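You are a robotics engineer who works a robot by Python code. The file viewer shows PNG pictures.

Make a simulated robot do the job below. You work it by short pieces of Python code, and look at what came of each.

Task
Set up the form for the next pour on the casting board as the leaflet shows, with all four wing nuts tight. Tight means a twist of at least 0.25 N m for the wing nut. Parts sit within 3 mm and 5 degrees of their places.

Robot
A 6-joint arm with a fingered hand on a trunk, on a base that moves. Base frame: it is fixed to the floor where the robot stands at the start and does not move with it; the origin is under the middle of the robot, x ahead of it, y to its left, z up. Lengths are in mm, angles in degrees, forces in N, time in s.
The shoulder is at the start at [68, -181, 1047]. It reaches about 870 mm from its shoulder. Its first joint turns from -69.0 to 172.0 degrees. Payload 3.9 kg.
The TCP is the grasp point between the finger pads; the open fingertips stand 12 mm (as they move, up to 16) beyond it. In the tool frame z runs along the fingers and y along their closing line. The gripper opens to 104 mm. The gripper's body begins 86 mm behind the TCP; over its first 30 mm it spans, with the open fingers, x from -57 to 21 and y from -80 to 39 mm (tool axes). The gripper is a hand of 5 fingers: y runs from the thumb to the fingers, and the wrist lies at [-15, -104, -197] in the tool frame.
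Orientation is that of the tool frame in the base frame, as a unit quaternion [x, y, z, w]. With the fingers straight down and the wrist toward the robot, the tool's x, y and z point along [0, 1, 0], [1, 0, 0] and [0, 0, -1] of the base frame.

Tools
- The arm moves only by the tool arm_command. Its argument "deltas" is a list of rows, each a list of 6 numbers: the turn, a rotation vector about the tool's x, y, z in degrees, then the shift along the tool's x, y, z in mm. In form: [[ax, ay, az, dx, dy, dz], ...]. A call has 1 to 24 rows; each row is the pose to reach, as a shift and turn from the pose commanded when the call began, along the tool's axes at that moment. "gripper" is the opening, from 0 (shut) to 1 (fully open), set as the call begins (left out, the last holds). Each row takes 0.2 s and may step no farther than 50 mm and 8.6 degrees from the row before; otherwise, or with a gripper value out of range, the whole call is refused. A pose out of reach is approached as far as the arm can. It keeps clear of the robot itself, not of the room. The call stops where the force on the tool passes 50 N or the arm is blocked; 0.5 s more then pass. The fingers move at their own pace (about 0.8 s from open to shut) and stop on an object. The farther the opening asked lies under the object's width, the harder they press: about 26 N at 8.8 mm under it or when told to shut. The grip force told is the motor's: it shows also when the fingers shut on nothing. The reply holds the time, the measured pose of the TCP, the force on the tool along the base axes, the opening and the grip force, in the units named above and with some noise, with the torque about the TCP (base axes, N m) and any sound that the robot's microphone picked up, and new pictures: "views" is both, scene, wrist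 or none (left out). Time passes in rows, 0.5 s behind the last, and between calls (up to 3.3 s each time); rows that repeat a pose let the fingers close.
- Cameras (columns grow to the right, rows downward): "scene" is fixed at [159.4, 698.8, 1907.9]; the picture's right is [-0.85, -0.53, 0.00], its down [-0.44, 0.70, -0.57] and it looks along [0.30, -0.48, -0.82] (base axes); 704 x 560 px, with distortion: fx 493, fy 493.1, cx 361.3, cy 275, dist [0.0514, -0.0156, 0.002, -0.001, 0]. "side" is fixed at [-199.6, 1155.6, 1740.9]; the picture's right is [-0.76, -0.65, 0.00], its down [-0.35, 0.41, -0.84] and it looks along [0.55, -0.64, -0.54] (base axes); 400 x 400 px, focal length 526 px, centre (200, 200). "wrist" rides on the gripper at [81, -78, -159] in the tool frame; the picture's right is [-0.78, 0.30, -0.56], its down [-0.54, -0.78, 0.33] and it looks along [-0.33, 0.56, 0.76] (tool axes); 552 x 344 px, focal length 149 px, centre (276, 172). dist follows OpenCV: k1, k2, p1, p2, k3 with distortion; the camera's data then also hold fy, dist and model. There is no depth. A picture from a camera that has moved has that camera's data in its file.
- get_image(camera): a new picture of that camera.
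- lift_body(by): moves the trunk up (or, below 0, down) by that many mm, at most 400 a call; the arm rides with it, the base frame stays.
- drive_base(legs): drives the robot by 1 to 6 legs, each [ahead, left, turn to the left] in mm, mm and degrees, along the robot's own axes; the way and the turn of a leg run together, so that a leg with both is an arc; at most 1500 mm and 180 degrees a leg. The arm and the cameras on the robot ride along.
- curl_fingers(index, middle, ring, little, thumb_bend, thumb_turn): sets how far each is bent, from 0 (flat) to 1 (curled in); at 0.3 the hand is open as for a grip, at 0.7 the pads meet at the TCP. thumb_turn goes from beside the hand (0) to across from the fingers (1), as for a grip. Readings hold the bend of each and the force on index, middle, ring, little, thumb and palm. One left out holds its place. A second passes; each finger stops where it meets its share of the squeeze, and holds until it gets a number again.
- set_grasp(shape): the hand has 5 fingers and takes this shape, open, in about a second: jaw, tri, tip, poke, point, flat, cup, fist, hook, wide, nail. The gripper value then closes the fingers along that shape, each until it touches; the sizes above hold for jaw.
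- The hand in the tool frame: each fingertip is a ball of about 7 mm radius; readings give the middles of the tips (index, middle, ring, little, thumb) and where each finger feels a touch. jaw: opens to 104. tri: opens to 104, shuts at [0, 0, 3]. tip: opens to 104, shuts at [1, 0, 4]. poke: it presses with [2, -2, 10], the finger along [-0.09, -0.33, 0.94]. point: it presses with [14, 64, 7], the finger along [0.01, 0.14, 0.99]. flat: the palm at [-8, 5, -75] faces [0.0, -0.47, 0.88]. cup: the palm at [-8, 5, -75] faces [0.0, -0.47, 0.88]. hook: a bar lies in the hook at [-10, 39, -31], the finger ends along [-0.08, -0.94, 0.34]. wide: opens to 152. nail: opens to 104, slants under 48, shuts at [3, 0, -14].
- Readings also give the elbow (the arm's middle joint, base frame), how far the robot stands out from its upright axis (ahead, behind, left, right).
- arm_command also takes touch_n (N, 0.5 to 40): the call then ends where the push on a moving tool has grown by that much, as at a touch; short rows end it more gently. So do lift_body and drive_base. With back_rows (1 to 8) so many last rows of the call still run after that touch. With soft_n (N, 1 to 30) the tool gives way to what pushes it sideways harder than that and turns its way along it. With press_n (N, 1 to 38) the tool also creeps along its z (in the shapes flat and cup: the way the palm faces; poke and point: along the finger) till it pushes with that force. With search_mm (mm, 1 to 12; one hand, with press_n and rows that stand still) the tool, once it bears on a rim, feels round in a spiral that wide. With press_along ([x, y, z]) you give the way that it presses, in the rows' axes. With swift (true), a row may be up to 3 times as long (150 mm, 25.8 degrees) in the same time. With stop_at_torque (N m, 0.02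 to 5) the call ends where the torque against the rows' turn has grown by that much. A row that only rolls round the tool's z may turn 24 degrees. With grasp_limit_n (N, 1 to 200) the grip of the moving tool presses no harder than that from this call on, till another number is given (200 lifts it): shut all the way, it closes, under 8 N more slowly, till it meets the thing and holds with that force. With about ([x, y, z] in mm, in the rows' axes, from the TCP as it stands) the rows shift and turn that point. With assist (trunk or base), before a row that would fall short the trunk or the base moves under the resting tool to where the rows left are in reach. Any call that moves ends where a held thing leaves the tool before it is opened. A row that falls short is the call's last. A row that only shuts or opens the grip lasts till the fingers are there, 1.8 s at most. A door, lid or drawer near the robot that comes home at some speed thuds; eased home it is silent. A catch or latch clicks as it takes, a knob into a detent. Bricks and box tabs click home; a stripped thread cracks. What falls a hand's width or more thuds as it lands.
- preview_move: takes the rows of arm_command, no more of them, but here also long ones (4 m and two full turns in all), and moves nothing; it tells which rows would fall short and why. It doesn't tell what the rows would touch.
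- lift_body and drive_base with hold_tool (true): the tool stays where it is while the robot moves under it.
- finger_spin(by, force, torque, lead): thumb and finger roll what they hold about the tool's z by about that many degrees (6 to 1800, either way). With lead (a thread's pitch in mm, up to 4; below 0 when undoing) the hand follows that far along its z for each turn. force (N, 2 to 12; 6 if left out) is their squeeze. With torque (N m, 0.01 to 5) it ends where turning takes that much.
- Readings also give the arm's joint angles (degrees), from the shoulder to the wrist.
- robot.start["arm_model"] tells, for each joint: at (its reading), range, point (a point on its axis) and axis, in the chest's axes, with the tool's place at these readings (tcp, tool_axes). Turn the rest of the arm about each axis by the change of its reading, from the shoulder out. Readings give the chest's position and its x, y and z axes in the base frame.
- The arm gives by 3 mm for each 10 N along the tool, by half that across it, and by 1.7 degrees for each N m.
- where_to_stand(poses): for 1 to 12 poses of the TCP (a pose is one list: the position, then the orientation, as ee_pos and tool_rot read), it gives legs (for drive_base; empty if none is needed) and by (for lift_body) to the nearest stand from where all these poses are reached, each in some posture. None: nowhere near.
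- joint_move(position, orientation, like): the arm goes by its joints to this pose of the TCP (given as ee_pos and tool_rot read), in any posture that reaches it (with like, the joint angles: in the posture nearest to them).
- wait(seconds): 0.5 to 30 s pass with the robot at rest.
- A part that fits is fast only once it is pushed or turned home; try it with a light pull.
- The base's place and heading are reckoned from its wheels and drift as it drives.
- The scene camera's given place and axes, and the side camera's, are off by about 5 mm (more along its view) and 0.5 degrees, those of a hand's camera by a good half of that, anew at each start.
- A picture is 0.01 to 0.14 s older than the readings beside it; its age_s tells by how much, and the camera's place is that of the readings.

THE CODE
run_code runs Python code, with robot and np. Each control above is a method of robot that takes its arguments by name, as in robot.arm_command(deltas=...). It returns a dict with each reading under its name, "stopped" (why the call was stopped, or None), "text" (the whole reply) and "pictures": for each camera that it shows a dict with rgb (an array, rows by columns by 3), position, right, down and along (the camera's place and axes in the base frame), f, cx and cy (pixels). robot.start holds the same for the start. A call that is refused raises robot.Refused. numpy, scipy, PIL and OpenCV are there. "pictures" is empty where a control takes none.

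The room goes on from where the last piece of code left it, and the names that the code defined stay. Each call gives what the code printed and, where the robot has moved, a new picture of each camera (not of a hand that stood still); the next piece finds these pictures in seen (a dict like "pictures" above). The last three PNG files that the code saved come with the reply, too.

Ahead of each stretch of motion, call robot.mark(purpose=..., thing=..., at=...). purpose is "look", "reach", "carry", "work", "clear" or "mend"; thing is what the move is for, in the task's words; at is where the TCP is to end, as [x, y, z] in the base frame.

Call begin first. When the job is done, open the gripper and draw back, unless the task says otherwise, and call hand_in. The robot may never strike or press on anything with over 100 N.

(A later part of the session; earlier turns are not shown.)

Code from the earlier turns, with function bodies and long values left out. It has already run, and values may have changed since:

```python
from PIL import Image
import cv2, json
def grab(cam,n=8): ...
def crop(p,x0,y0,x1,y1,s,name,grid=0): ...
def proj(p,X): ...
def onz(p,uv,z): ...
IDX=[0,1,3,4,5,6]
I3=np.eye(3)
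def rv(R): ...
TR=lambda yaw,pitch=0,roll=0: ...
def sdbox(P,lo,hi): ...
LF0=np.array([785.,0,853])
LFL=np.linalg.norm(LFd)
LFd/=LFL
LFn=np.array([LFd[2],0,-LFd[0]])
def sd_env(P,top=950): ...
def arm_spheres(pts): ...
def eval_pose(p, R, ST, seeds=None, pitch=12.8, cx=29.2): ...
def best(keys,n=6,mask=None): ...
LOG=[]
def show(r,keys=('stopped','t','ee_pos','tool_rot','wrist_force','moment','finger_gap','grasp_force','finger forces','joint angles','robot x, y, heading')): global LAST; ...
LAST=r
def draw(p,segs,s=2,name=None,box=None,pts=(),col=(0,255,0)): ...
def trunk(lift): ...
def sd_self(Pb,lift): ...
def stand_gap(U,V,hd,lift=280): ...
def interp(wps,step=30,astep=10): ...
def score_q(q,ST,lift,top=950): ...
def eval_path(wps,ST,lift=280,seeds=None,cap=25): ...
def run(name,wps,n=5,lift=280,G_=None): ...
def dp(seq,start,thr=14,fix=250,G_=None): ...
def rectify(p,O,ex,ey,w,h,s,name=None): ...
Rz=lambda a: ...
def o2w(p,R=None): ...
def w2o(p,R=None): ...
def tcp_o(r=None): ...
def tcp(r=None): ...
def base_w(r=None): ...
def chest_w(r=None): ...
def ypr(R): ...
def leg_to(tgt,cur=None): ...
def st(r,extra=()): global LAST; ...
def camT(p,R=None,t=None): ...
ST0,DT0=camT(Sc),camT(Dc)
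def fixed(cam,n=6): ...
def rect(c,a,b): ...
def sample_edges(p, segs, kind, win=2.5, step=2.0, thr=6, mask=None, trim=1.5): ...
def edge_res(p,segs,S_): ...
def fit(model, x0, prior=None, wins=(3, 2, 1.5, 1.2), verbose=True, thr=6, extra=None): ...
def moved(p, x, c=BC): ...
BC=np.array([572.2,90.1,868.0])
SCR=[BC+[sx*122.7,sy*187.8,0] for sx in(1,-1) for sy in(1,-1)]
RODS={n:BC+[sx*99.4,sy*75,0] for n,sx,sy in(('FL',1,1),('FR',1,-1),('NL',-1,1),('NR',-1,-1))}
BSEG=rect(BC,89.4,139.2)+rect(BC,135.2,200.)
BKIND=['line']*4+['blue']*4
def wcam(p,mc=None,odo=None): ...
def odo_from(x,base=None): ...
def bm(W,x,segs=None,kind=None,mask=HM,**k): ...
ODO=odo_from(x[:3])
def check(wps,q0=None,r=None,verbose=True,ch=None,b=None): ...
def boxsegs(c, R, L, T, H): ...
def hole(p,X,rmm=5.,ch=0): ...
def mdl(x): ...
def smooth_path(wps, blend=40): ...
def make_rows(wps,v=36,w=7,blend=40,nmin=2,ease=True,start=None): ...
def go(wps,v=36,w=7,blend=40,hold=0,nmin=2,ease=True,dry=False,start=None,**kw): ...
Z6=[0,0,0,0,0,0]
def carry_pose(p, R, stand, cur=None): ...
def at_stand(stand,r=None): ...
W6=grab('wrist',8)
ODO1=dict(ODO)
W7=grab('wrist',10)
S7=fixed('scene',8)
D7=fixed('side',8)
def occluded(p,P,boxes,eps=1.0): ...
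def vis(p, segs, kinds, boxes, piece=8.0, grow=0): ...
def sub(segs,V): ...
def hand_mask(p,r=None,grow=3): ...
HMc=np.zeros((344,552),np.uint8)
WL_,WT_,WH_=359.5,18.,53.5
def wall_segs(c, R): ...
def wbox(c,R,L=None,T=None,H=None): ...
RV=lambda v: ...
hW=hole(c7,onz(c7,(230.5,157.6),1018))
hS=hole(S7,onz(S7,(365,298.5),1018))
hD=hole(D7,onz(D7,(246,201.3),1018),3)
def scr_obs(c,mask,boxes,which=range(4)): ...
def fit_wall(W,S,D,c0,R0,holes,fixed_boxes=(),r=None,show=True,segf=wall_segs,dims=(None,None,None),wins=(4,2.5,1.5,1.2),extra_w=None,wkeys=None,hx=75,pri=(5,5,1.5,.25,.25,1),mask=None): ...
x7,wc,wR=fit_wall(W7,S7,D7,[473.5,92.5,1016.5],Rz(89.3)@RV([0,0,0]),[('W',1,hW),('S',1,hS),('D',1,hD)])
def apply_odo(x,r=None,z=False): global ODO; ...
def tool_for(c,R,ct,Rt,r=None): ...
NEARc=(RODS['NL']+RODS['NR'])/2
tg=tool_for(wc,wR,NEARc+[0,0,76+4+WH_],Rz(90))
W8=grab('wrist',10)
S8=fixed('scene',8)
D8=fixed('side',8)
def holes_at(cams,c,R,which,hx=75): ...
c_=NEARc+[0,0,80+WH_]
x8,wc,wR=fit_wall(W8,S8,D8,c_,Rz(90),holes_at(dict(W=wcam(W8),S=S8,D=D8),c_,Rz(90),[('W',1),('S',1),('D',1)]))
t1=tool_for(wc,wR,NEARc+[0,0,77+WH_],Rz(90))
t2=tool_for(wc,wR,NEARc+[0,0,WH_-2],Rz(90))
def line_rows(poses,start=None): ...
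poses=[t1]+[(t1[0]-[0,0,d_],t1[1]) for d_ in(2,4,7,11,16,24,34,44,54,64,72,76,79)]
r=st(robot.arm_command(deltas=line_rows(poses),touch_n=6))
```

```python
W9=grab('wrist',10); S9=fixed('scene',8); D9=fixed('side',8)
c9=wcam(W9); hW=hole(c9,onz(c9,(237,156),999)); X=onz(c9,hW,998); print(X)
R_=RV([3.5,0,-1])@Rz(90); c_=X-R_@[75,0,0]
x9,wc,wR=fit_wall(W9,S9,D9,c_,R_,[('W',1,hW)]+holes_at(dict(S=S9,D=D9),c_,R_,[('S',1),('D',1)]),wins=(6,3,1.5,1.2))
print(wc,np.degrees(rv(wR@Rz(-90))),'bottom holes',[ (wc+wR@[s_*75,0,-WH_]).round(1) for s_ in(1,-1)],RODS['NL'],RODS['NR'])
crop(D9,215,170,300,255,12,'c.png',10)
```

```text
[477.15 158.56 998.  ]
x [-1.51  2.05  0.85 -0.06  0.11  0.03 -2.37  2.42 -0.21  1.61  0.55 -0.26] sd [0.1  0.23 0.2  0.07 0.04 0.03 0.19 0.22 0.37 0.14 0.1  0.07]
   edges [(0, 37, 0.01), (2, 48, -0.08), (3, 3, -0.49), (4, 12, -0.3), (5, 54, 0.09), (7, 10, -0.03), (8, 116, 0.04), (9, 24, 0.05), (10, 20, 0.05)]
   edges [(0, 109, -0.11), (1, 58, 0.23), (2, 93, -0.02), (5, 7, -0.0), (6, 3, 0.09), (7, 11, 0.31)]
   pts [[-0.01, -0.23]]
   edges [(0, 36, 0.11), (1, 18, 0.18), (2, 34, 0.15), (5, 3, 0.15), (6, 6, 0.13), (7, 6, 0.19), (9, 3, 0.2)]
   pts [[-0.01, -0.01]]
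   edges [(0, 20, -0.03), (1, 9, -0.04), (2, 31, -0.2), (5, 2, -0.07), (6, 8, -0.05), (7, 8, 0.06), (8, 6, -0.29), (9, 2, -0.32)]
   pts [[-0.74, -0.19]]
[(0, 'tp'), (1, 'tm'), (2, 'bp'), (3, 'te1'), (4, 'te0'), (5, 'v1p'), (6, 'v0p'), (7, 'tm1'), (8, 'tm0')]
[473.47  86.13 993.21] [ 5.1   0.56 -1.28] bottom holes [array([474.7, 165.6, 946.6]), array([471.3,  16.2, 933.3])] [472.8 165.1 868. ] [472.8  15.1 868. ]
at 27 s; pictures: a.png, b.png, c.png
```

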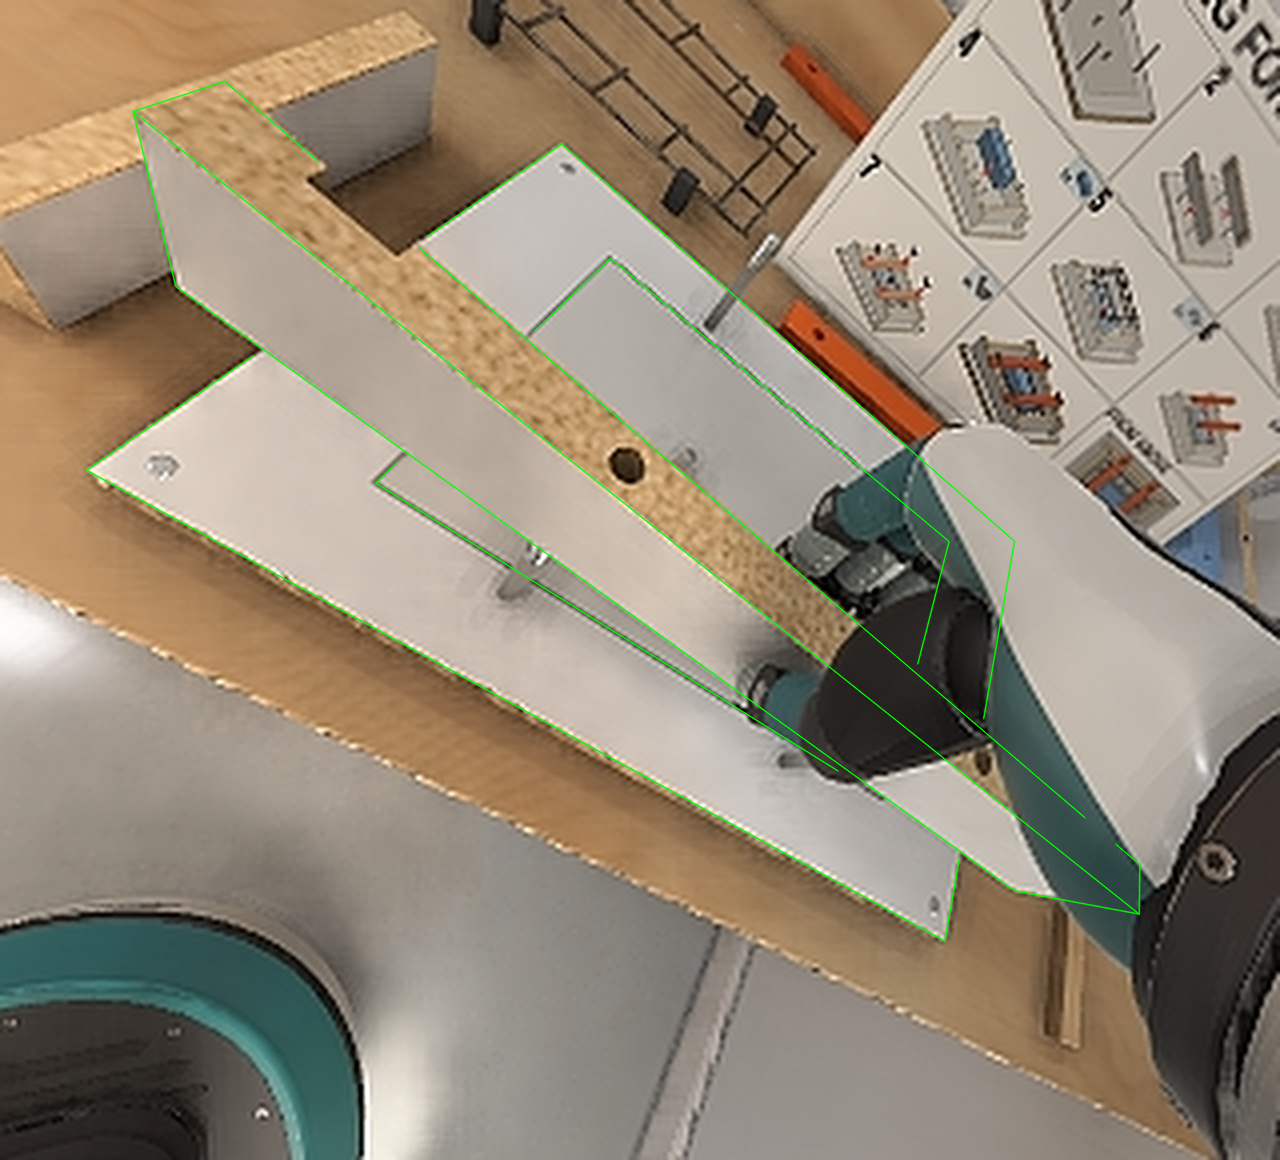

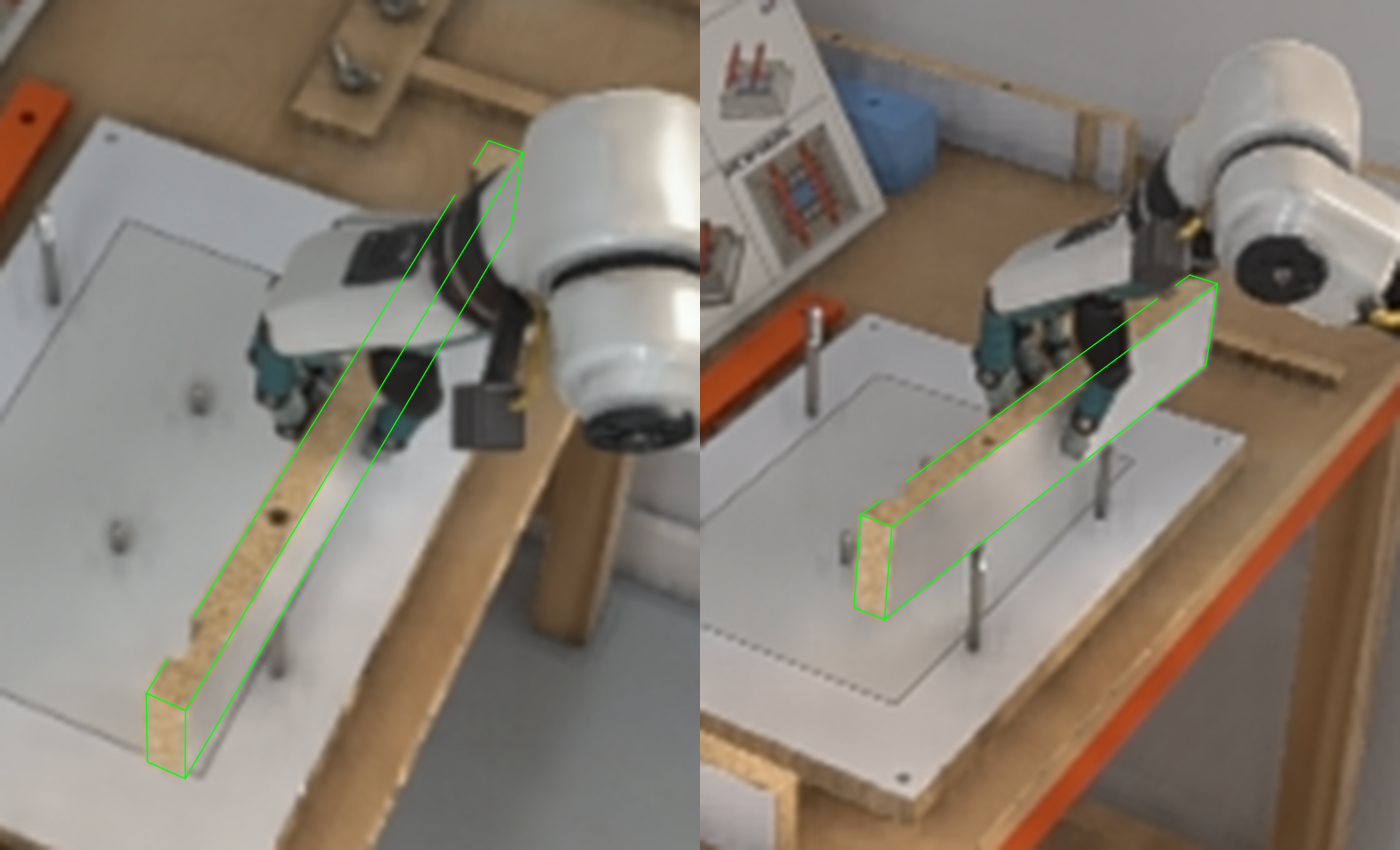

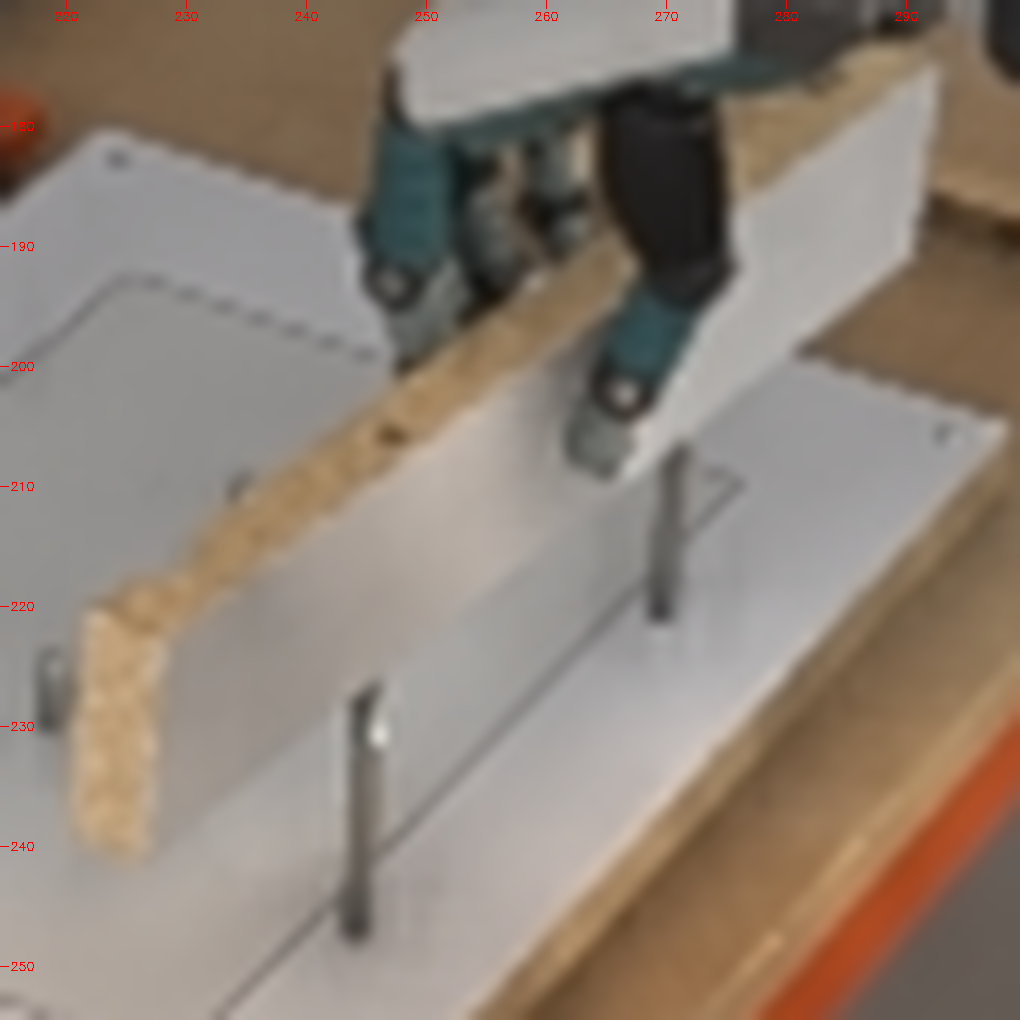

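```python
def wall_at(hl,hr_xy,tilt,H=None,hx=75):
    # pose from the left bottom hole's place, the direction to the right hole and the tilt (left end up)
    H=H or WH_; d_=np.array(hl[:2])-np.array(hr_xy); R=RV([0,0,np.degrees(np.arctan2(d_[1],d_[0]))])@RV([0,-tilt,0])
    return np.array(hl)-R@[hx,0,-H],R
robot.mark(purpose='mend',thing='left side wall, its second hole onto the near rod',at=w2o((474,91,896)).tolist())
NL,NR=RODS['NL'],RODS['NR']
seq=[(1.0,946.5,3.2),(0.1,946.0,2.0),(-.8,945.0,1.2),(-.6,943.5,.6),(-.3,941.5,.2),(-.2,939,0),(-.2,935,0)]
poses=[tool_for(wc,wR,*wall_at([NL[0]+du,NL[1]+.2,z],NR[:2]+[-.2,0],tl)) for du,z,tl in seq]
rows=line_rows(poses); print(np.array(rows))
r=st(robot.arm_command(deltas=rows,touch_n=6))
W9=grab('wrist',8); S9=fixed('scene',6); D9=fixed('side',6)
crop(D9,215,170,300,255,12,'c.png',10)
```

```text
[[-0.46 -1.95 -0.79  0.48 -0.06 -2.43]
 [-0.38 -3.14 -1.13  1.02 -0.48 -3.49]
 [-0.33 -3.94 -1.47  1.4  -0.91 -3.52]
 [-0.28 -4.54 -1.39  1.65 -0.79 -2.79]
 [-0.25 -4.94 -1.28  1.8  -0.62 -1.31]
 [-0.23 -5.14 -1.24  1.86 -0.54  0.93]
 [-0.23 -5.14 -1.24  1.8  -0.51  4.93]]
stop: None | t 28.6 | tcp [474.7  91.1 962.2] ypr [ 5.16 -4.28  0.4 ] | F [-1.0, 0.0, -1.8] M [0.03, 0.05, 0.08] | gap 10.3 grip 26.0 [14.1, 4.4, 1.7, 3.0, 24.3, 0.1] | q [4.1, 9.7, 0.0, 116.7, -8.2, -88.4, 21.0] | base [-51.3 175.8  27.6]
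    touch : [[6.5, 10.2, 3.4], [-10.8, 8.0, 4.1], [-26.3, 6.4, 1.0], [-42.1, 4.6, -13.1], [-0.4, -9.5, 2.7]]
    joints allow a turn about the tool's z of : [80.0, -110.0]
at 29 s; pictures: scene, wrist, side, c.png
```

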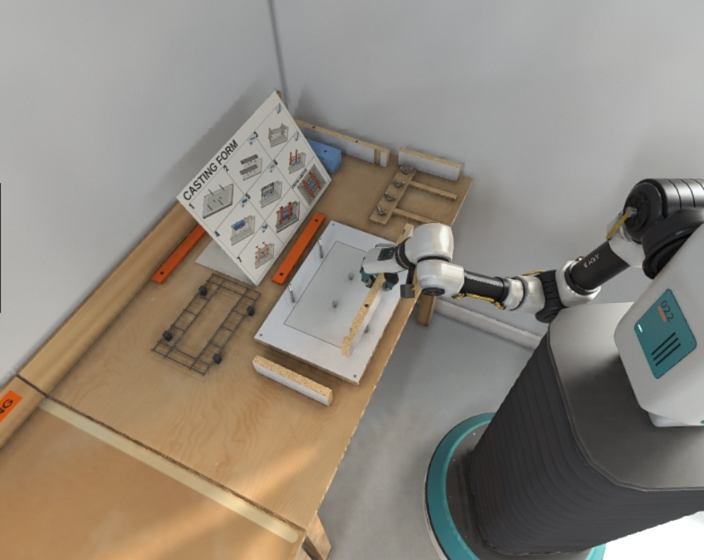

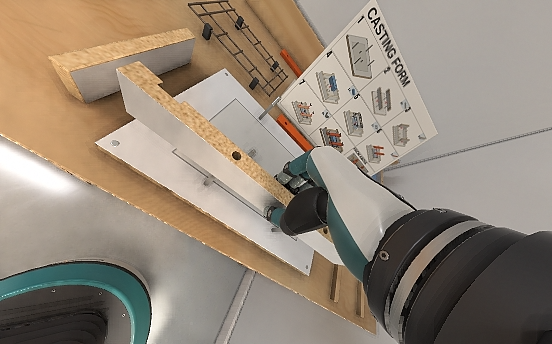

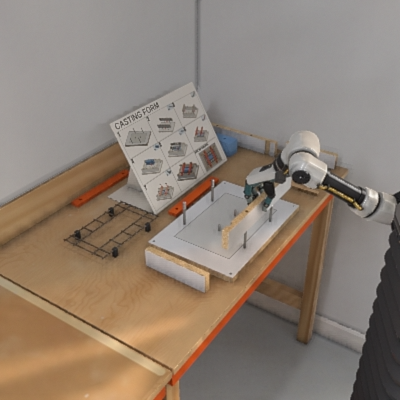

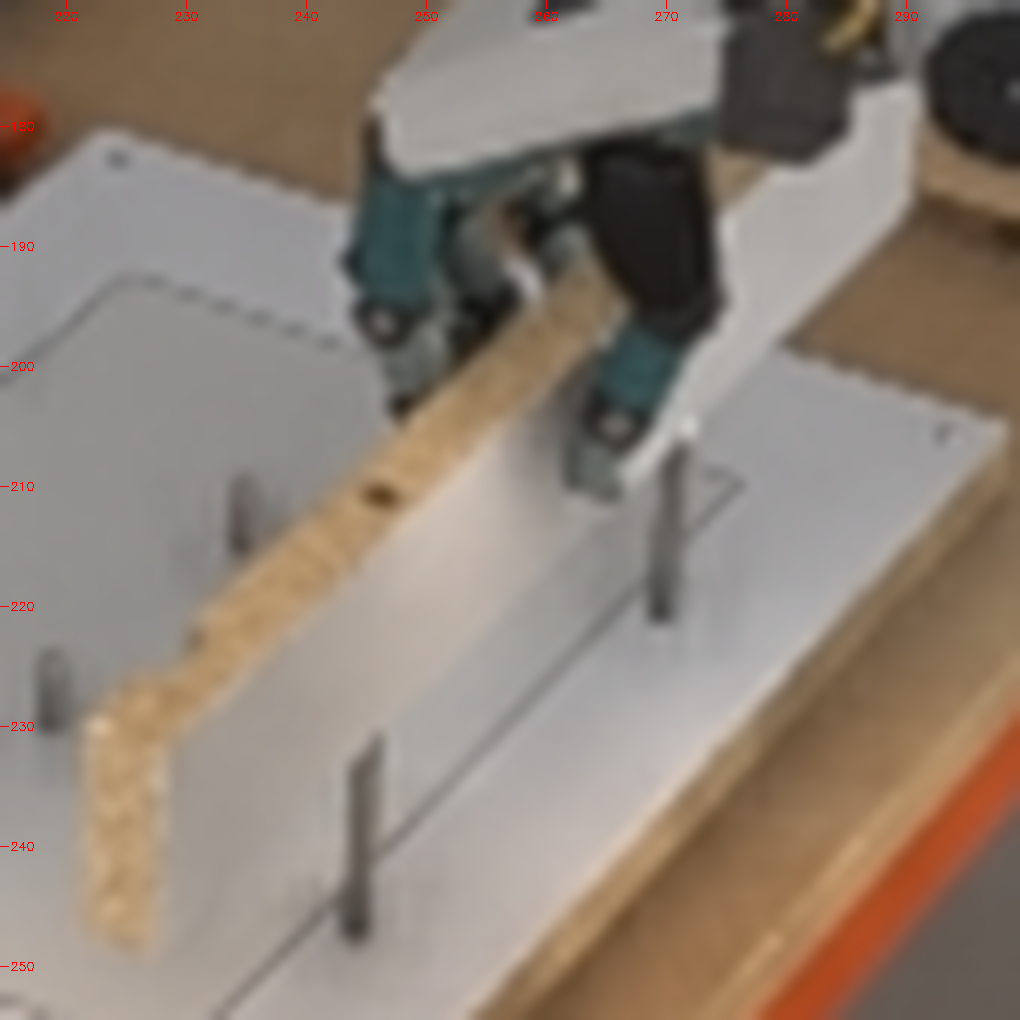

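```python
robot.mark(purpose='carry',thing='left side wall, down the near rods',at=w2o((474,91,895)).tolist())
p0,R0=tcp()
r=st(robot.arm_command(deltas=line_rows([(p0-[0,0,d_],R0) for d_ in(5,15,25,35,45,55,62,65,67,69,71)]),touch_n=7))
W10=grab('wrist',8); S10=fixed('scene',6); D10=fixed('side',6)
c_=NEARc+[0,0,WH_]
x10,wc,wR=fit_wall(W10,S10,D10,c_,RV([-.0,0,0])@Rz(90),[],wins=(3,2,1.5,1.2))
print(wc,np.degrees(rv(wR@Rz(-90))),'bottom holes',[ (wc+wR@[s_*75,0,-WH_]).round(1) for s_ in(1,-1)],RODS['NL'],RODS['NR'])
```

```text
stop: stopped in row 11: the force on the tool changed by as much as was asked; the commanded pose now lies on the row's line, as far along as the tool got | t 32.4 | tcp [474.9  91.8 898.2] ypr [ 4.9  -4.62  0.27] | F [-1.1, -0.4, -0.5] M [0.03, 0.02, 0.1] | gap 10.3 grip 26.1 [14.1, 4.7, 2.6, 3.0, 25.1, 0.1] | q [0.2, 7.9, 0.0, 108.2, -10.8, -76.3, 23.0] | base [-51.3 175.8  27.6]
    touch : [[6.9, 9.5, 3.9], [-11.0, 8.3, 3.5], [-26.8, 6.3, 1.4], [-43.0, 4.5, -12.8], [-0.4, -10.8, 3.2]]
    joints allow a turn about the tool's z of : [100.0, -120.0]
    stopped in row 11 : the force on the tool changed by as much as was asked; the commanded pose now lies on the row's line, as far along as the tool got
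x [-0.38 -0.18  1.81  0.08  0.21  0.16 -0.22  0.5   1.72 -0.07  0.27 -0.54] sd [0.07 0.24 0.2  0.08 0.05 0.03 0.21 0.28 0.43 0.16 0.13 0.08]
   edges [(0, 45, -0.09), (2, 29, -0.26), (3, 66, 0.06), (5, 8, -0.12), (6, 158, 0.02), (7, 25, 0.11), (8, 41, 0.01)]
   edges [(0, 109, -0.11), (1, 55, 0.3), (2, 92, -0.11), (3, 11, -0.19), (5, 8, 0.29), (6, 3, 0.09), (7, 14, 0.38)]
   edges [(0, 34, 0.03), (1, 21, 0.22), (2, 32, 0.3), (5, 2, 1.05), (6, 4, 0.13), (7, 4, 0.25), (9, 3, 0.13), (10, 1, 0.09)]
   edges [(0, 15, -0.2), (1, 9, -0.03), (2, 34, 0.04), (5, 2, 0.65), (6, 7, 0.08), (7, 7, 0.03), (9, 2, -0.15)]
[(0, 'tp'), (1, 'tm'), (2, 'bp'), (3, 'te1'), (4, 'te0'), (5, 'v1p'), (6, 'v0p'), (7, 'tm1'), (8, 'tm0')]
[472.58  90.6  923.22] [-0.07  0.27 -0.54] bottom holes [array([473. , 165.5, 869.6]), array([471.6,  15.5, 869.8])] [472.8 165.1 868. ] [472.8  15.1 868. ]
at 32 s; pictures: scene, wrist, side, a.png, b.png
```

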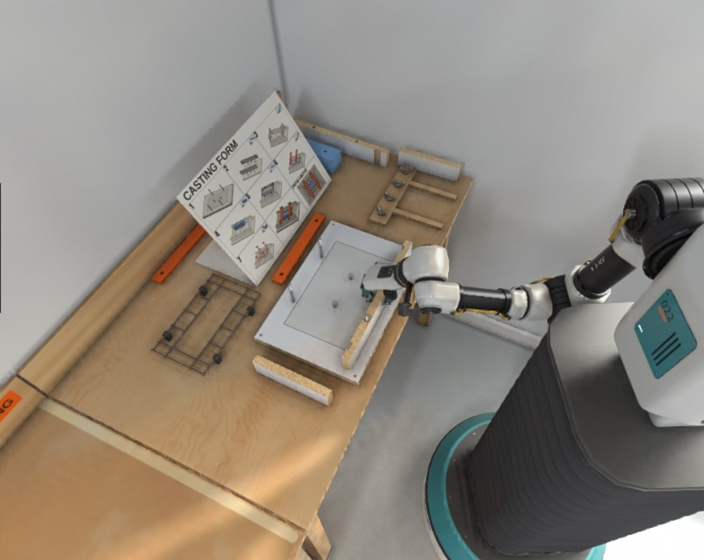

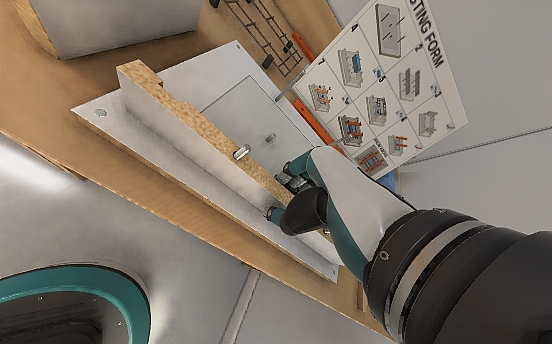

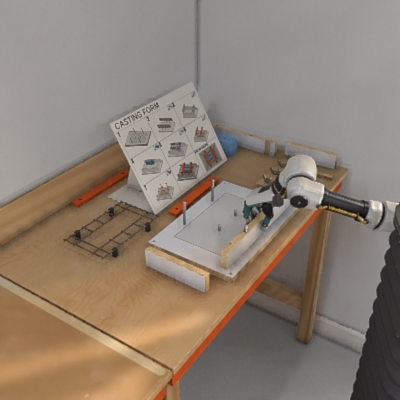

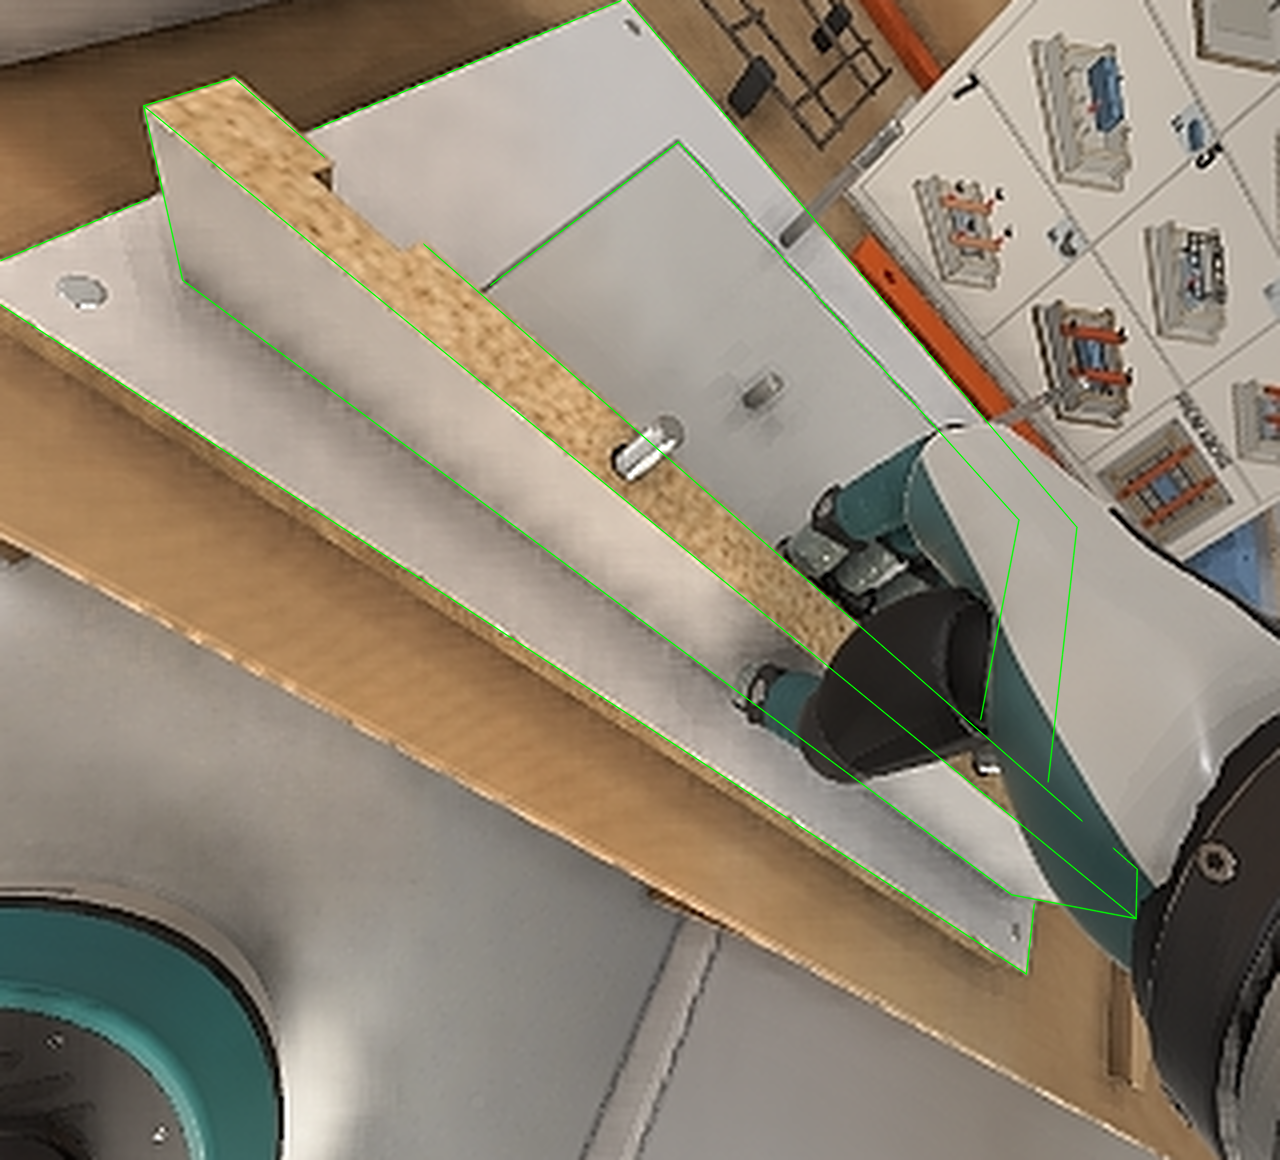

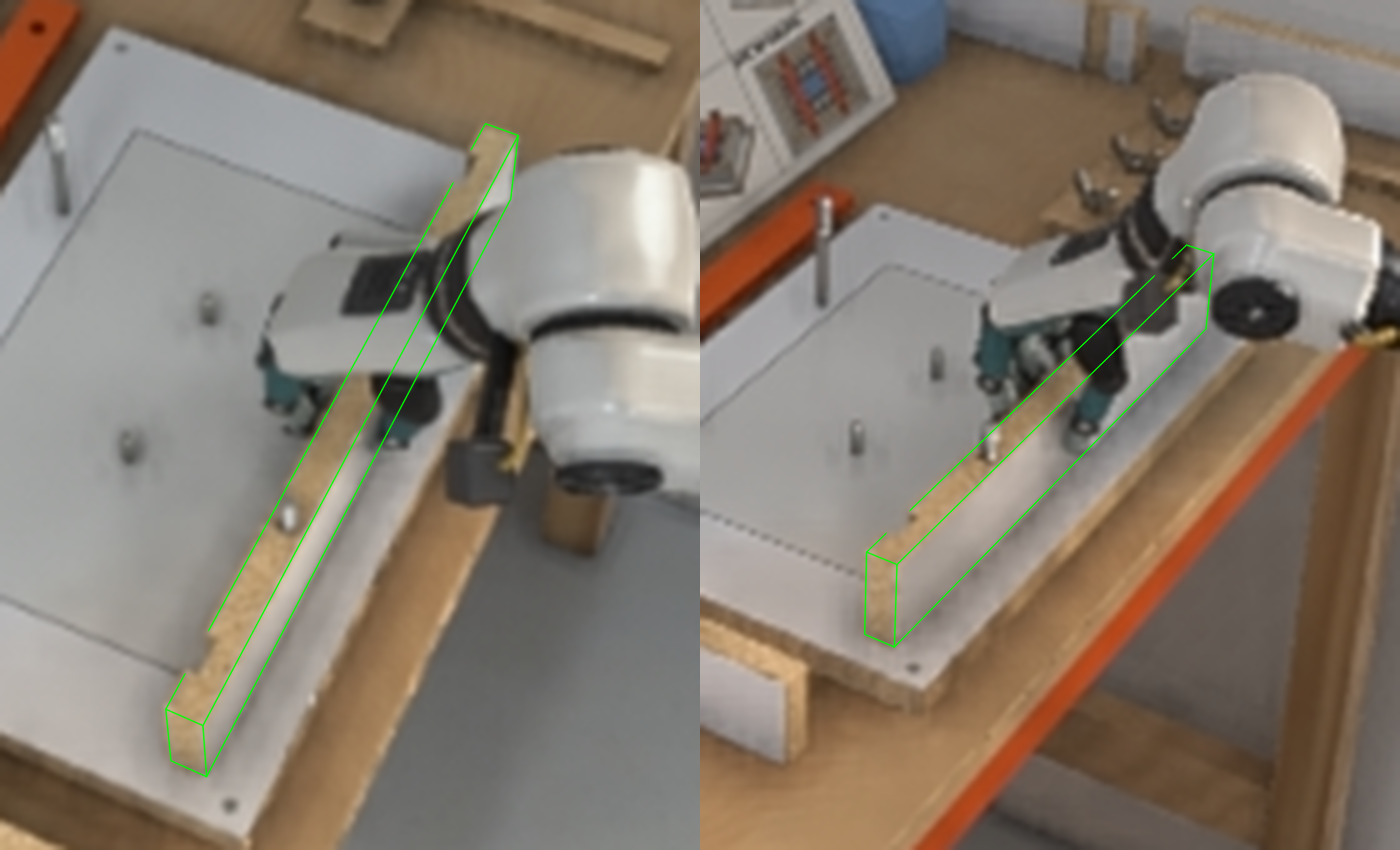

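```python
cm=moved(wcam(W10),x10[:6],tcp()[0])
im=rectify(cm,wc+wR@[190,-25,0],wR@[-1,0,0],wR@[0,1,0],140,50,10)
def ticks(im,x0,dx,y0,dy,s,step=10):
    im=im.copy()
    for k in range(0,im.shape[1],int(step*s)): cv2.line(im,(k,0),(k,10),(255,0,0),1); cv2.putText(im,'%g'%(x0+dx*k/s),(k+2,22),0,.4,(255,0,0),1)
    for k in range(0,im.shape[0],int(step*s)): cv2.line(im,(0,k),(10,k),(255,0,0),1); cv2.putText(im,'%g'%(y0+dy*k/s),(12,k+4),0,.4,(255,0,0),1)
    return im
c8=moved(wcam(W8),x8[:6],tcp(LOG[-4])[0]); w8c=NEARc+[0,0,80+WH_]+x8[6:9]; w8R=RV(x8[9:12])@Rz(90)
im2=rectify(c8,w8c+w8R@[190,-25,0],w8R@[-1,0,0],w8R@[0,1,0],140,50,10)
Image.fromarray(np.vstack([ticks(im,190,-1,-25,1,10,5),ticks(im2,190,-1,-25,1,10,5)])).save('a.png')
# end wall L from W6/W7 and the fixed cameras
c7=moved(wcam(W7,odo=ODO1),x7[:6],[472.6,93.5,992.6]); c6=wcam(W6,odo=ODO1)
def mdl(x):
    b_=boxsegs([567+x[0],347+x[1],850+x[5]+x[6]],Rz(x[2]),x[3],x[4],x[5])
    return [dict(cam=ST0,segs=[b_[k] for k in('tm','tp','te1','bp','v0p')],kind=['edge','chroma','edge','blue','chroma']),
            dict(cam=DT0,segs=[b_[k] for k in('tp','bp','v1p','v0p')],kind=['chroma','blue','blue','chroma']),
            dict(cam=c7,segs=[b_[k] for k in('v0m','v1m')]+sub([b_['tm'],b_['bm']],[(0,0,.2),(0,.55,1),(1,0,.12),(1,.6,1)]),kind=['chroma','blue','chroma','chroma','blue','blue']),
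            dict(cam=moved(c6,np.r_[x[7:10],0,0,0]),segs=[b_[k] for k in('te0',)]+sub([b_['tm'],b_['tp']],[(0,0,.9),(1,0,.9)]),kind='edge')]
xe=fit(mdl,[0,0,-.3,187,18,54,0,0,0,0],prior=[5,5,2,5,2,3,1,1,1,1],wins=(3,2,1.5,1.2))
M=mdl(xe); draw(M[3]['cam'],M[3]['segs'],6,'b.png',(130,170,270,300)); draw(M[2]['cam'],M[2]['segs'],7,'c.png',(55,45,200,145))
```

```text
x [  1.93   0.24  -1.   187.76  18.62  52.01   0.89  -3.82  -5.82 -38.35] sd [0.29 0.07 0.06 0.55 0.23 0.28 0.3  0.5  0.33 3.01]
   edges [(0, 40, 0.0), (1, 41, 0.04), (2, 3, -0.1), (3, 39, -0.08), (4, 3, 0.01)]
   edges [(0, 32, 0.01), (1, 31, -0.04), (2, 7, -0.14), (3, 7, -0.25)]
   edges [(0, 12, -0.0), (1, 5, -0.49), (2, 15, 0.07), (3, 19, -0.03), (4, 7, -0.2), (5, 15, -0.07)]
   edges [(0, 8, -0.02), (1, 64, 0.01), (2, 63, -0.01)]
at 32 s; pictures: a.png, b.png, c.png
```

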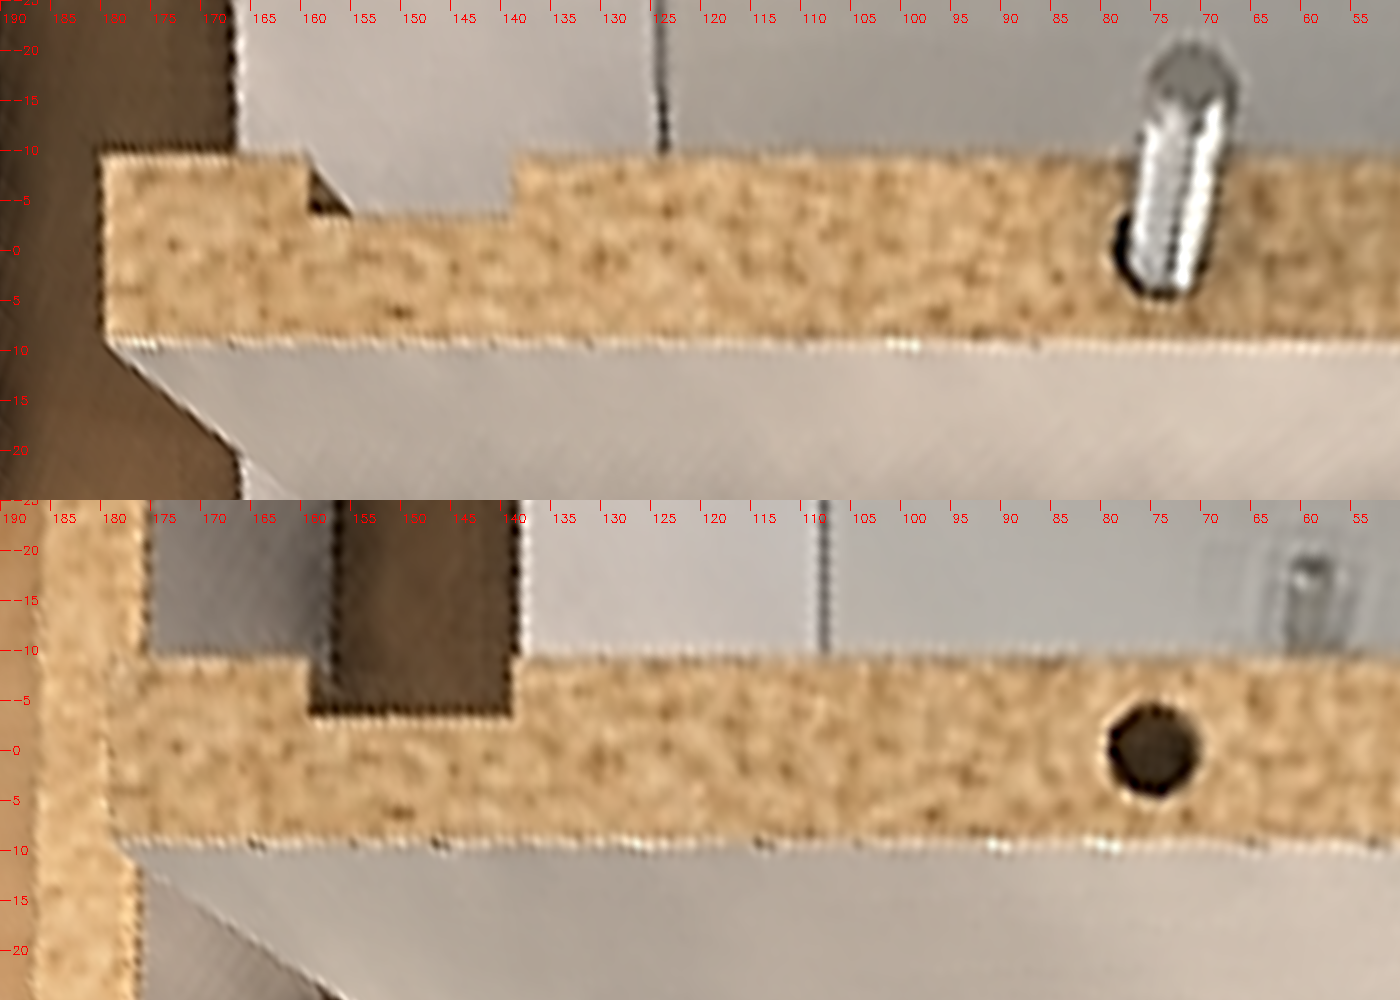

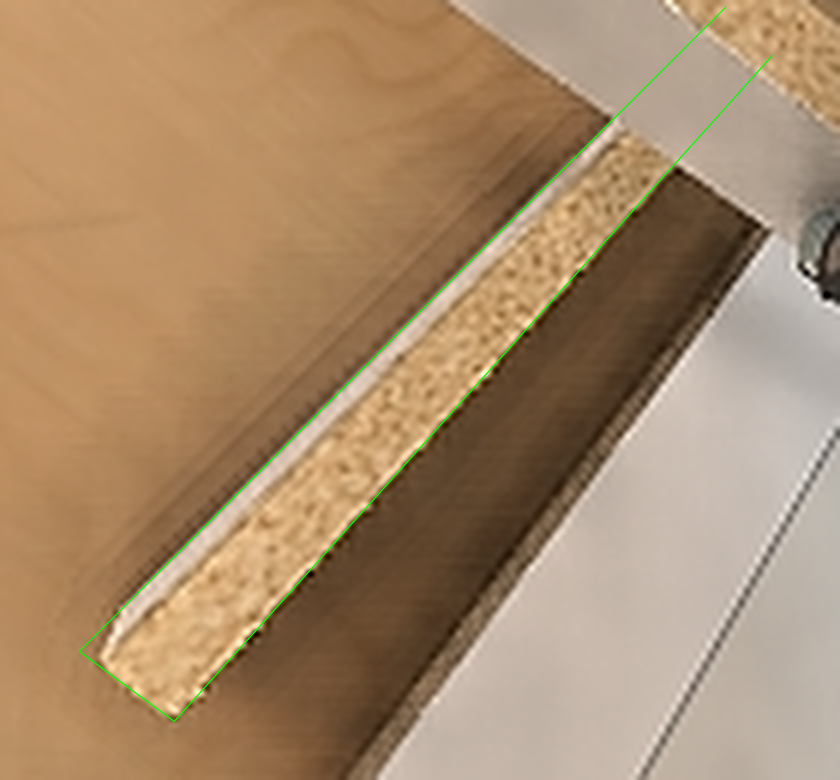

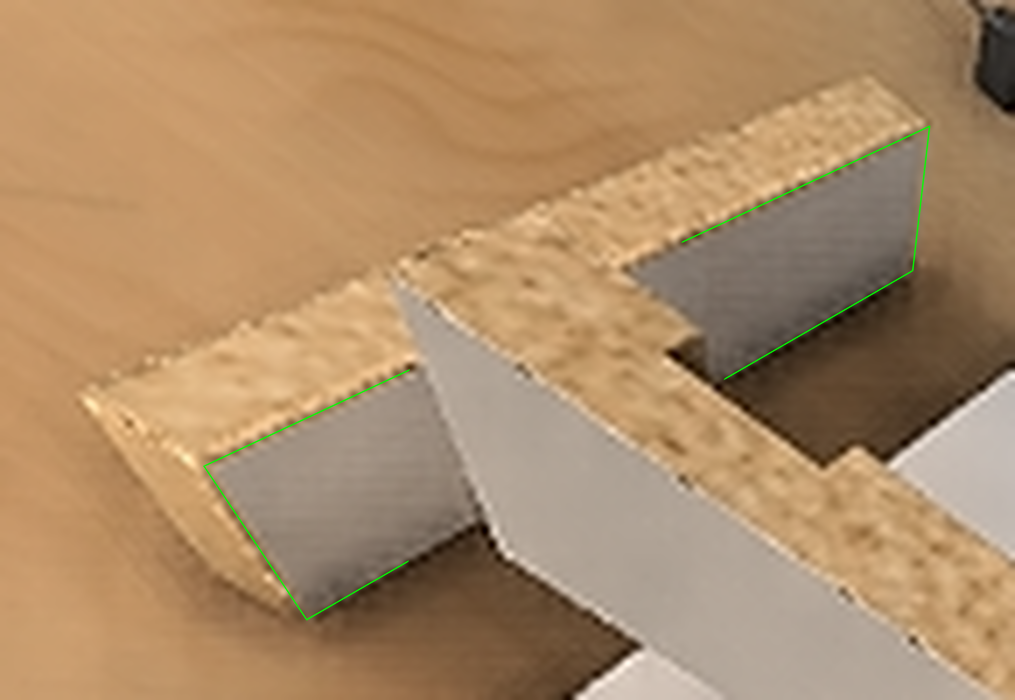

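```python
def hand_spheres(gap=44):
    g=gap/2+7; sp=[]
    for t in([5,g,3.5],[-11,g,3.6],[-27.5,g,.4],[-43,g+1,-13]):
        t=np.array(t,float); k1=np.array([t[0]+1,min(max(g+17,34),64),t[2]-27]); k2=np.array([t[0]+1,30,-66])
        for a_,b_ in((t,k1),(k1,k2)): sp+=[(a_+(b_-a_)*u,7+2.5*u if a_ is t else 9.5) for u in np.linspace(0,1,4)]
    t=np.array([0,-g,3.]); k1=np.array([0,-min(g+16,58),-32]); k2=np.array([0,-40,-85])
    sp+=[(t+(k1-t)*u,7+4*u) for u in np.linspace(0,1,4)]+[(k1+(k2-k1)*u,15) for u in np.linspace(.2,1,4)]
    for xx in(-41,-17,6): sp+=[(np.array([xx,22,-76])+np.array([0,-62,-48])*u,17+4*u) for u in np.linspace(0,1,5)]
    sp+=[(np.array([-15,-55,-132.]),36),(np.array([-15,-75,-160.]),40),(np.array([-15,-104,-197.]),52),(np.array([84,-83,-166.]),22),(np.array([50,-78,-162.]),10)]
    return np.array([s_[0] for s_ in sp]),np.array([s_[1] for s_ in sp])
OBS={}
def add_box(n,c,R,L,T,H): OBS[n]=wbox(c,R,L,T,H)
add_box('board',BC,I3,270,400,18); add_box('table',[726,70,850],I3,648,1040,35); add_box('back',[1055,70,962],I3,20,1040,112)
add_box('roomR',[500,-545,2000],I3,3000,100,2000); add_box('roomB',[1117,0,2000],I3,100,3000,2000)
OBS['leaflet']=(LF0+LFd*LFL/2+LFn*2+[0,-52,0],np.array([LFd,[0,1,0],-LFn]).T,[LFL/2,212,2.5])
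add_box('wN',NEARc+[0,0,54.5],Rz(90),360,18.5,54.5)
for n,X in RODS.items(): add_box('rod'+n,X+[0,0,78],I3,8,8,78)
add_box('wR',[839,-396.7,904],Rz(-1.6),360,18.5,54); add_box('eR',[538.5,-421.5,903],Rz(1.5),188,18.5,53); add_box('eL',[569,347.2,903],Rz(-1),188,18.5,53)
add_box('blue',[875,-318,903],Rz(-1.6),172,52,53); add_box('nuts',[593,-287,885],I3,40,240,35)
add_box('bar1',[745.7,3,861],Rz(91.2),235,26,11); add_box('bar2',[1023,128,861],Rz(89.5),235,26,11); add_box('mesh',[825,300,885],I3,150,236,35)
def clear(poses,gap=44,skip=(),held=None,n=5,dense=True):
    C,rad=hand_spheres(gap); out={}
    for p,R in (interp(poses,12,4) if dense else poses):
        P=p+C@R.T; rr=rad
        if held is not None: P=np.r_[P,p+held@R.T]; rr=np.r_[rad,np.zeros(len(held))]
        for k,(c,Rb,h) in OBS.items():
            if k in skip: continue
            d_=sdbox((P-c)@Rb,-np.array(h),np.array(h))-rr; i=d_.argmin()
            if k not in out or d_[i]<out[k][0]: out[k]=(d_[i],i,p)
    print('  clear:',[(k,round(float(v[0])),(C[v[1]].round().astype(int).tolist() if v[1]<len(C) else 'held')) for k,v in sorted(out.items(),key=lambda kv:kv[1][0])[:n]])
def held_pts(c,R,L,T,H,tool=None):
    p,Rt=tcp() if tool is None else tool
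    P=np.array([np.array(c)+R@[a_*L/2,b_*T/2,-z*H] for a_ in np.linspace(-1,1,max(3,int(L/12))) for b_ in(-1,1) for z in(0,1)]); return (P-p)@Rt
TW=lambda a: RV([0,0,a])
for pt,off in((15,10),(12,8),(10,5)):
    Rg=TR(-91.6,pt)@TW(-3.5); pg=np.array([839+off,-397,882.])
    G2=np.array([(U,V,h) for U in range(100,241,10) for V in range(-100,151,20) for h in range(0,61,5)],float); G2=G2[stand_gap(*G2.T)>25]
    o=eval_path([(pg+[-40,0,110],Rg),(pg+[0,0,70],Rg),(pg,Rg)],G2); sc=o[0].max(1); print(pt,off,(sc>15).sum())
    for i in np.argsort(-sc)[:5]: print('   ',G2[i],sc[i].round(),stand_gap(*G2[i:i+1].T),o[2][i,o[0][i].argmax(),IDX].round())
    clear([(pg+[-40,0,110],Rg),(pg+[0,0,70],Rg),(pg,Rg)])
    clear([(np.array([671.6,90+off,900.]),TR(0,pt)@TW(-3.5))]*2)
```

```text
15 10 227
    [200.  80.  25.] 25.0 [28.09] [ 22.  40.  47.  -4. -66. 105.]
    [200. 100.  25.] 25.0 [28.09] [ 24.  41.  42.  -3. -63. 103.]
    [200.  60.  25.] 25.0 [28.09] [ 21.  38.  50.  -5. -69. 106.]
    [150.  40.  35.] 25.0 [71.44] [ 21.  45.  40.   1. -65. 109.]
    [150.   0.  35.] 25.0 [71.44] [ 20.  42.  47.  -1. -71. 112.]
  clear: [('blue', 2, [0, -45, -32]), ('wR', 12, [5, 29, 4]), ('table', 18, [-28, 29, 0]), ('leaflet', 27, [84, -83, -166]), ('roomR', 41, [-42, 46, -40])]
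  clear: [('rodFR', 17, [-41, 6, -88]), ('board', 18, [-28, 29, 0]), ('table', 36, [-28, 29, 0]), ('bar1', 36, [-28, 29, 0]), ('rodFL', 52, [5, 29, 4])]
12 8 161
    [200.  80.  25.] 25.0 [28.09] [ 25.  39.  44.  -4. -68. 102.]
    [190.  40.  30.] 25.0 [34.09] [ 17.  42.  52.   1. -74. 107.]
    [190.  60.  30.] 25.0 [34.09] [ 18.  43.  49.   2. -71. 106.]
    [190.  80.  30.] 25.0 [34.09] [ 19.  45.  45.   3. -68. 105.]
    [190. 100.  30.] 25.0 [34.09] [ 20.  46.  41.   3. -64. 103.]
  clear: [('blue', 2, [0, -45, -32]), ('wR', 12, [5, 29, 4]), ('table', 19, [-28, 29, 0]), ('leaflet', 25, [84, -83, -166]), ('roomR', 41, [-42, 46, -40])]
  clear: [('board', 19, [-28, 29, 0]), ('rodFR', 20, [-41, 6, -88]), ('bar1', 37, [-28, 29, 0]), ('table', 37, [-28, 29, 0]), ('rodFL', 54, [5, 29, 4])]
10 5 121
    [190.  80.  30.] 25.0 [34.09] [ 20.  44.  44.   3. -69. 103.]
    [190.  60.  30.] 25.0 [34.09] [ 19.  43.  48.   2. -72. 104.]
    [160.  40.  35.] 25.0 [61.44] [ 21.  45.  42.   3. -70. 105.]
    [180.  60.  30.] 25.0 [44.09] [ 23.  42.  42.  -0. -70. 103.]
    [160.  20.  35.] 25.0 [61.44] [ 20.  44.  45.   2. -73. 107.]
  clear: [('blue', 2, [0, -45, -32]), ('wR', 13, [0, -29, 3]), ('table', 20, [-11, 29, 4]), ('leaflet', 25, [84, -83, -166]), ('roomR', 41, [-42, 46, -40])]
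  clear: [('board', 20, [-11, 29, 4]), ('rodFR', 21, [-41, 22, -76]), ('bar1', 38, [-28, 29, 0]), ('table', 38, [-11, 29, 4]), ('rodFL', 57, [5, 29, 4])]
at 32 s; pictures: none, as the robot has not moved
```

```python
apply_odo(x10)
STW=(165,30,33)
RgW=TR(-91.6,12)@TW(-3.5); pgW=np.array([847,-397,884.])
pre=(pgW+[-45,0,100],RgW); pp=carry_pose(*pre,STW); print(pp[0],ypr(pp[1]))
p0,R0=tcp()
robot.mark(purpose='clear',thing='near side wall',at=w2o(p0+[0,0,90]).tolist())
r=st(robot.arm_command(deltas=[Z6],gripper=.36))
wps=[(p0+[0,0,85],R0),(np.array([545,-70,1005.]),TR(-40,5)),pp]
clear([(p0,R0)]+wps,gap=37)
# the hand during the drive
def drive_poses(pp,tgt,n=10,cur=None):
    cur=base_w() if cur is None else np.array(cur,float); lg=np.array(leg_to(tgt,cur)); out=[]; gaps=[]
    for t in np.linspace(1e-3,1,n):
        th=np.radians(lg[2]*t); Vm=np.array([[np.sin(th),-(1-np.cos(th))],[1-np.cos(th),np.sin(th)]])/th if abs(th)>1e-6 else np.eye(2)
        b_=np.r_[cur[:2]+Rz(cur[2])[:2,:2]@Vm@(lg[:2]*t),cur[2]+lg[2]*t]; out.append(carry_pose(*pp,cur,cur=b_)); gaps.append(stand_gap(*b_[:,None])[0])
    print('  least gap of the base',round(min(gaps))); return out
clear(drive_poses(pp,STW),gap=37)
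robot.mark(purpose='reach',thing='right side wall of the form',at=w2o(pgW).tolist())
r=go(wps,v=38,w=7.5,blend=45)
```

```text
[ 543.45 -309.19  984.  ] [-93.26  11.98  -0.74]
stop: None | t 33.5 | tcp [474.9  91.6 897.8] ypr [ 4.91 -4.62  0.26] | F [-0.2, -0.5, 0.6] M [-0.01, 0.03, 0.03] | gap 36.2 grip 0.0 [0.0, 0.1, 0.0, 0.1, 0.0, 0.1] | q [0.2, 7.9, 0.0, 108.1, -10.8, -76.2, 23.1] | base [-51.9 174.2  27.8]
    mean force : [-0.2, -0.04, -0.14]
    joints allow a turn about the tool's z of : [100.0, -120.0]
  clear: [('wN', 7, [0, -26, 3]), ('board', 19, [5, 26, 4]), ('rodNR', 36, [-43, 26, -13]), ('table', 37, [5, 26, 4]), ('rodNL', 48, [6, 22, -76])]
  least gap of the base 57
  clear: [('roomR', 45, [-42, 42, -40]), ('wR', 67, [-28, 26, 0]), ('eR', 74, [-28, 26, 0]), ('blue', 75, [0, -26, 3]), ('leaflet', 86, [84, -83, -166])]
  check: joint margin 21, self 18 mm, room 100 mm, |q6| 76 end q [-10.  67.  85.  30. -88. 126.]
stop: None | t 37.4 | tcp [ 543.3 -309.3  983.5] ypr [-93.32  11.81  -0.67] | F [1.1, -0.5, -0.1] M [0.01, -0.01, -0.01] | gap 36.3 grip 0.1 [0.0, 0.0, 0.0, 0.0, 0.0, 0.0] | q [-11.6, 68.6, 0.0, 86.7, 31.0, -88.2, 127.1] | base [-51.9 174.2  27.8]
    joints allow a turn about the tool's z of : [70.0, 0.0]
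at 37 s; pictures: scene, wrist, side
```

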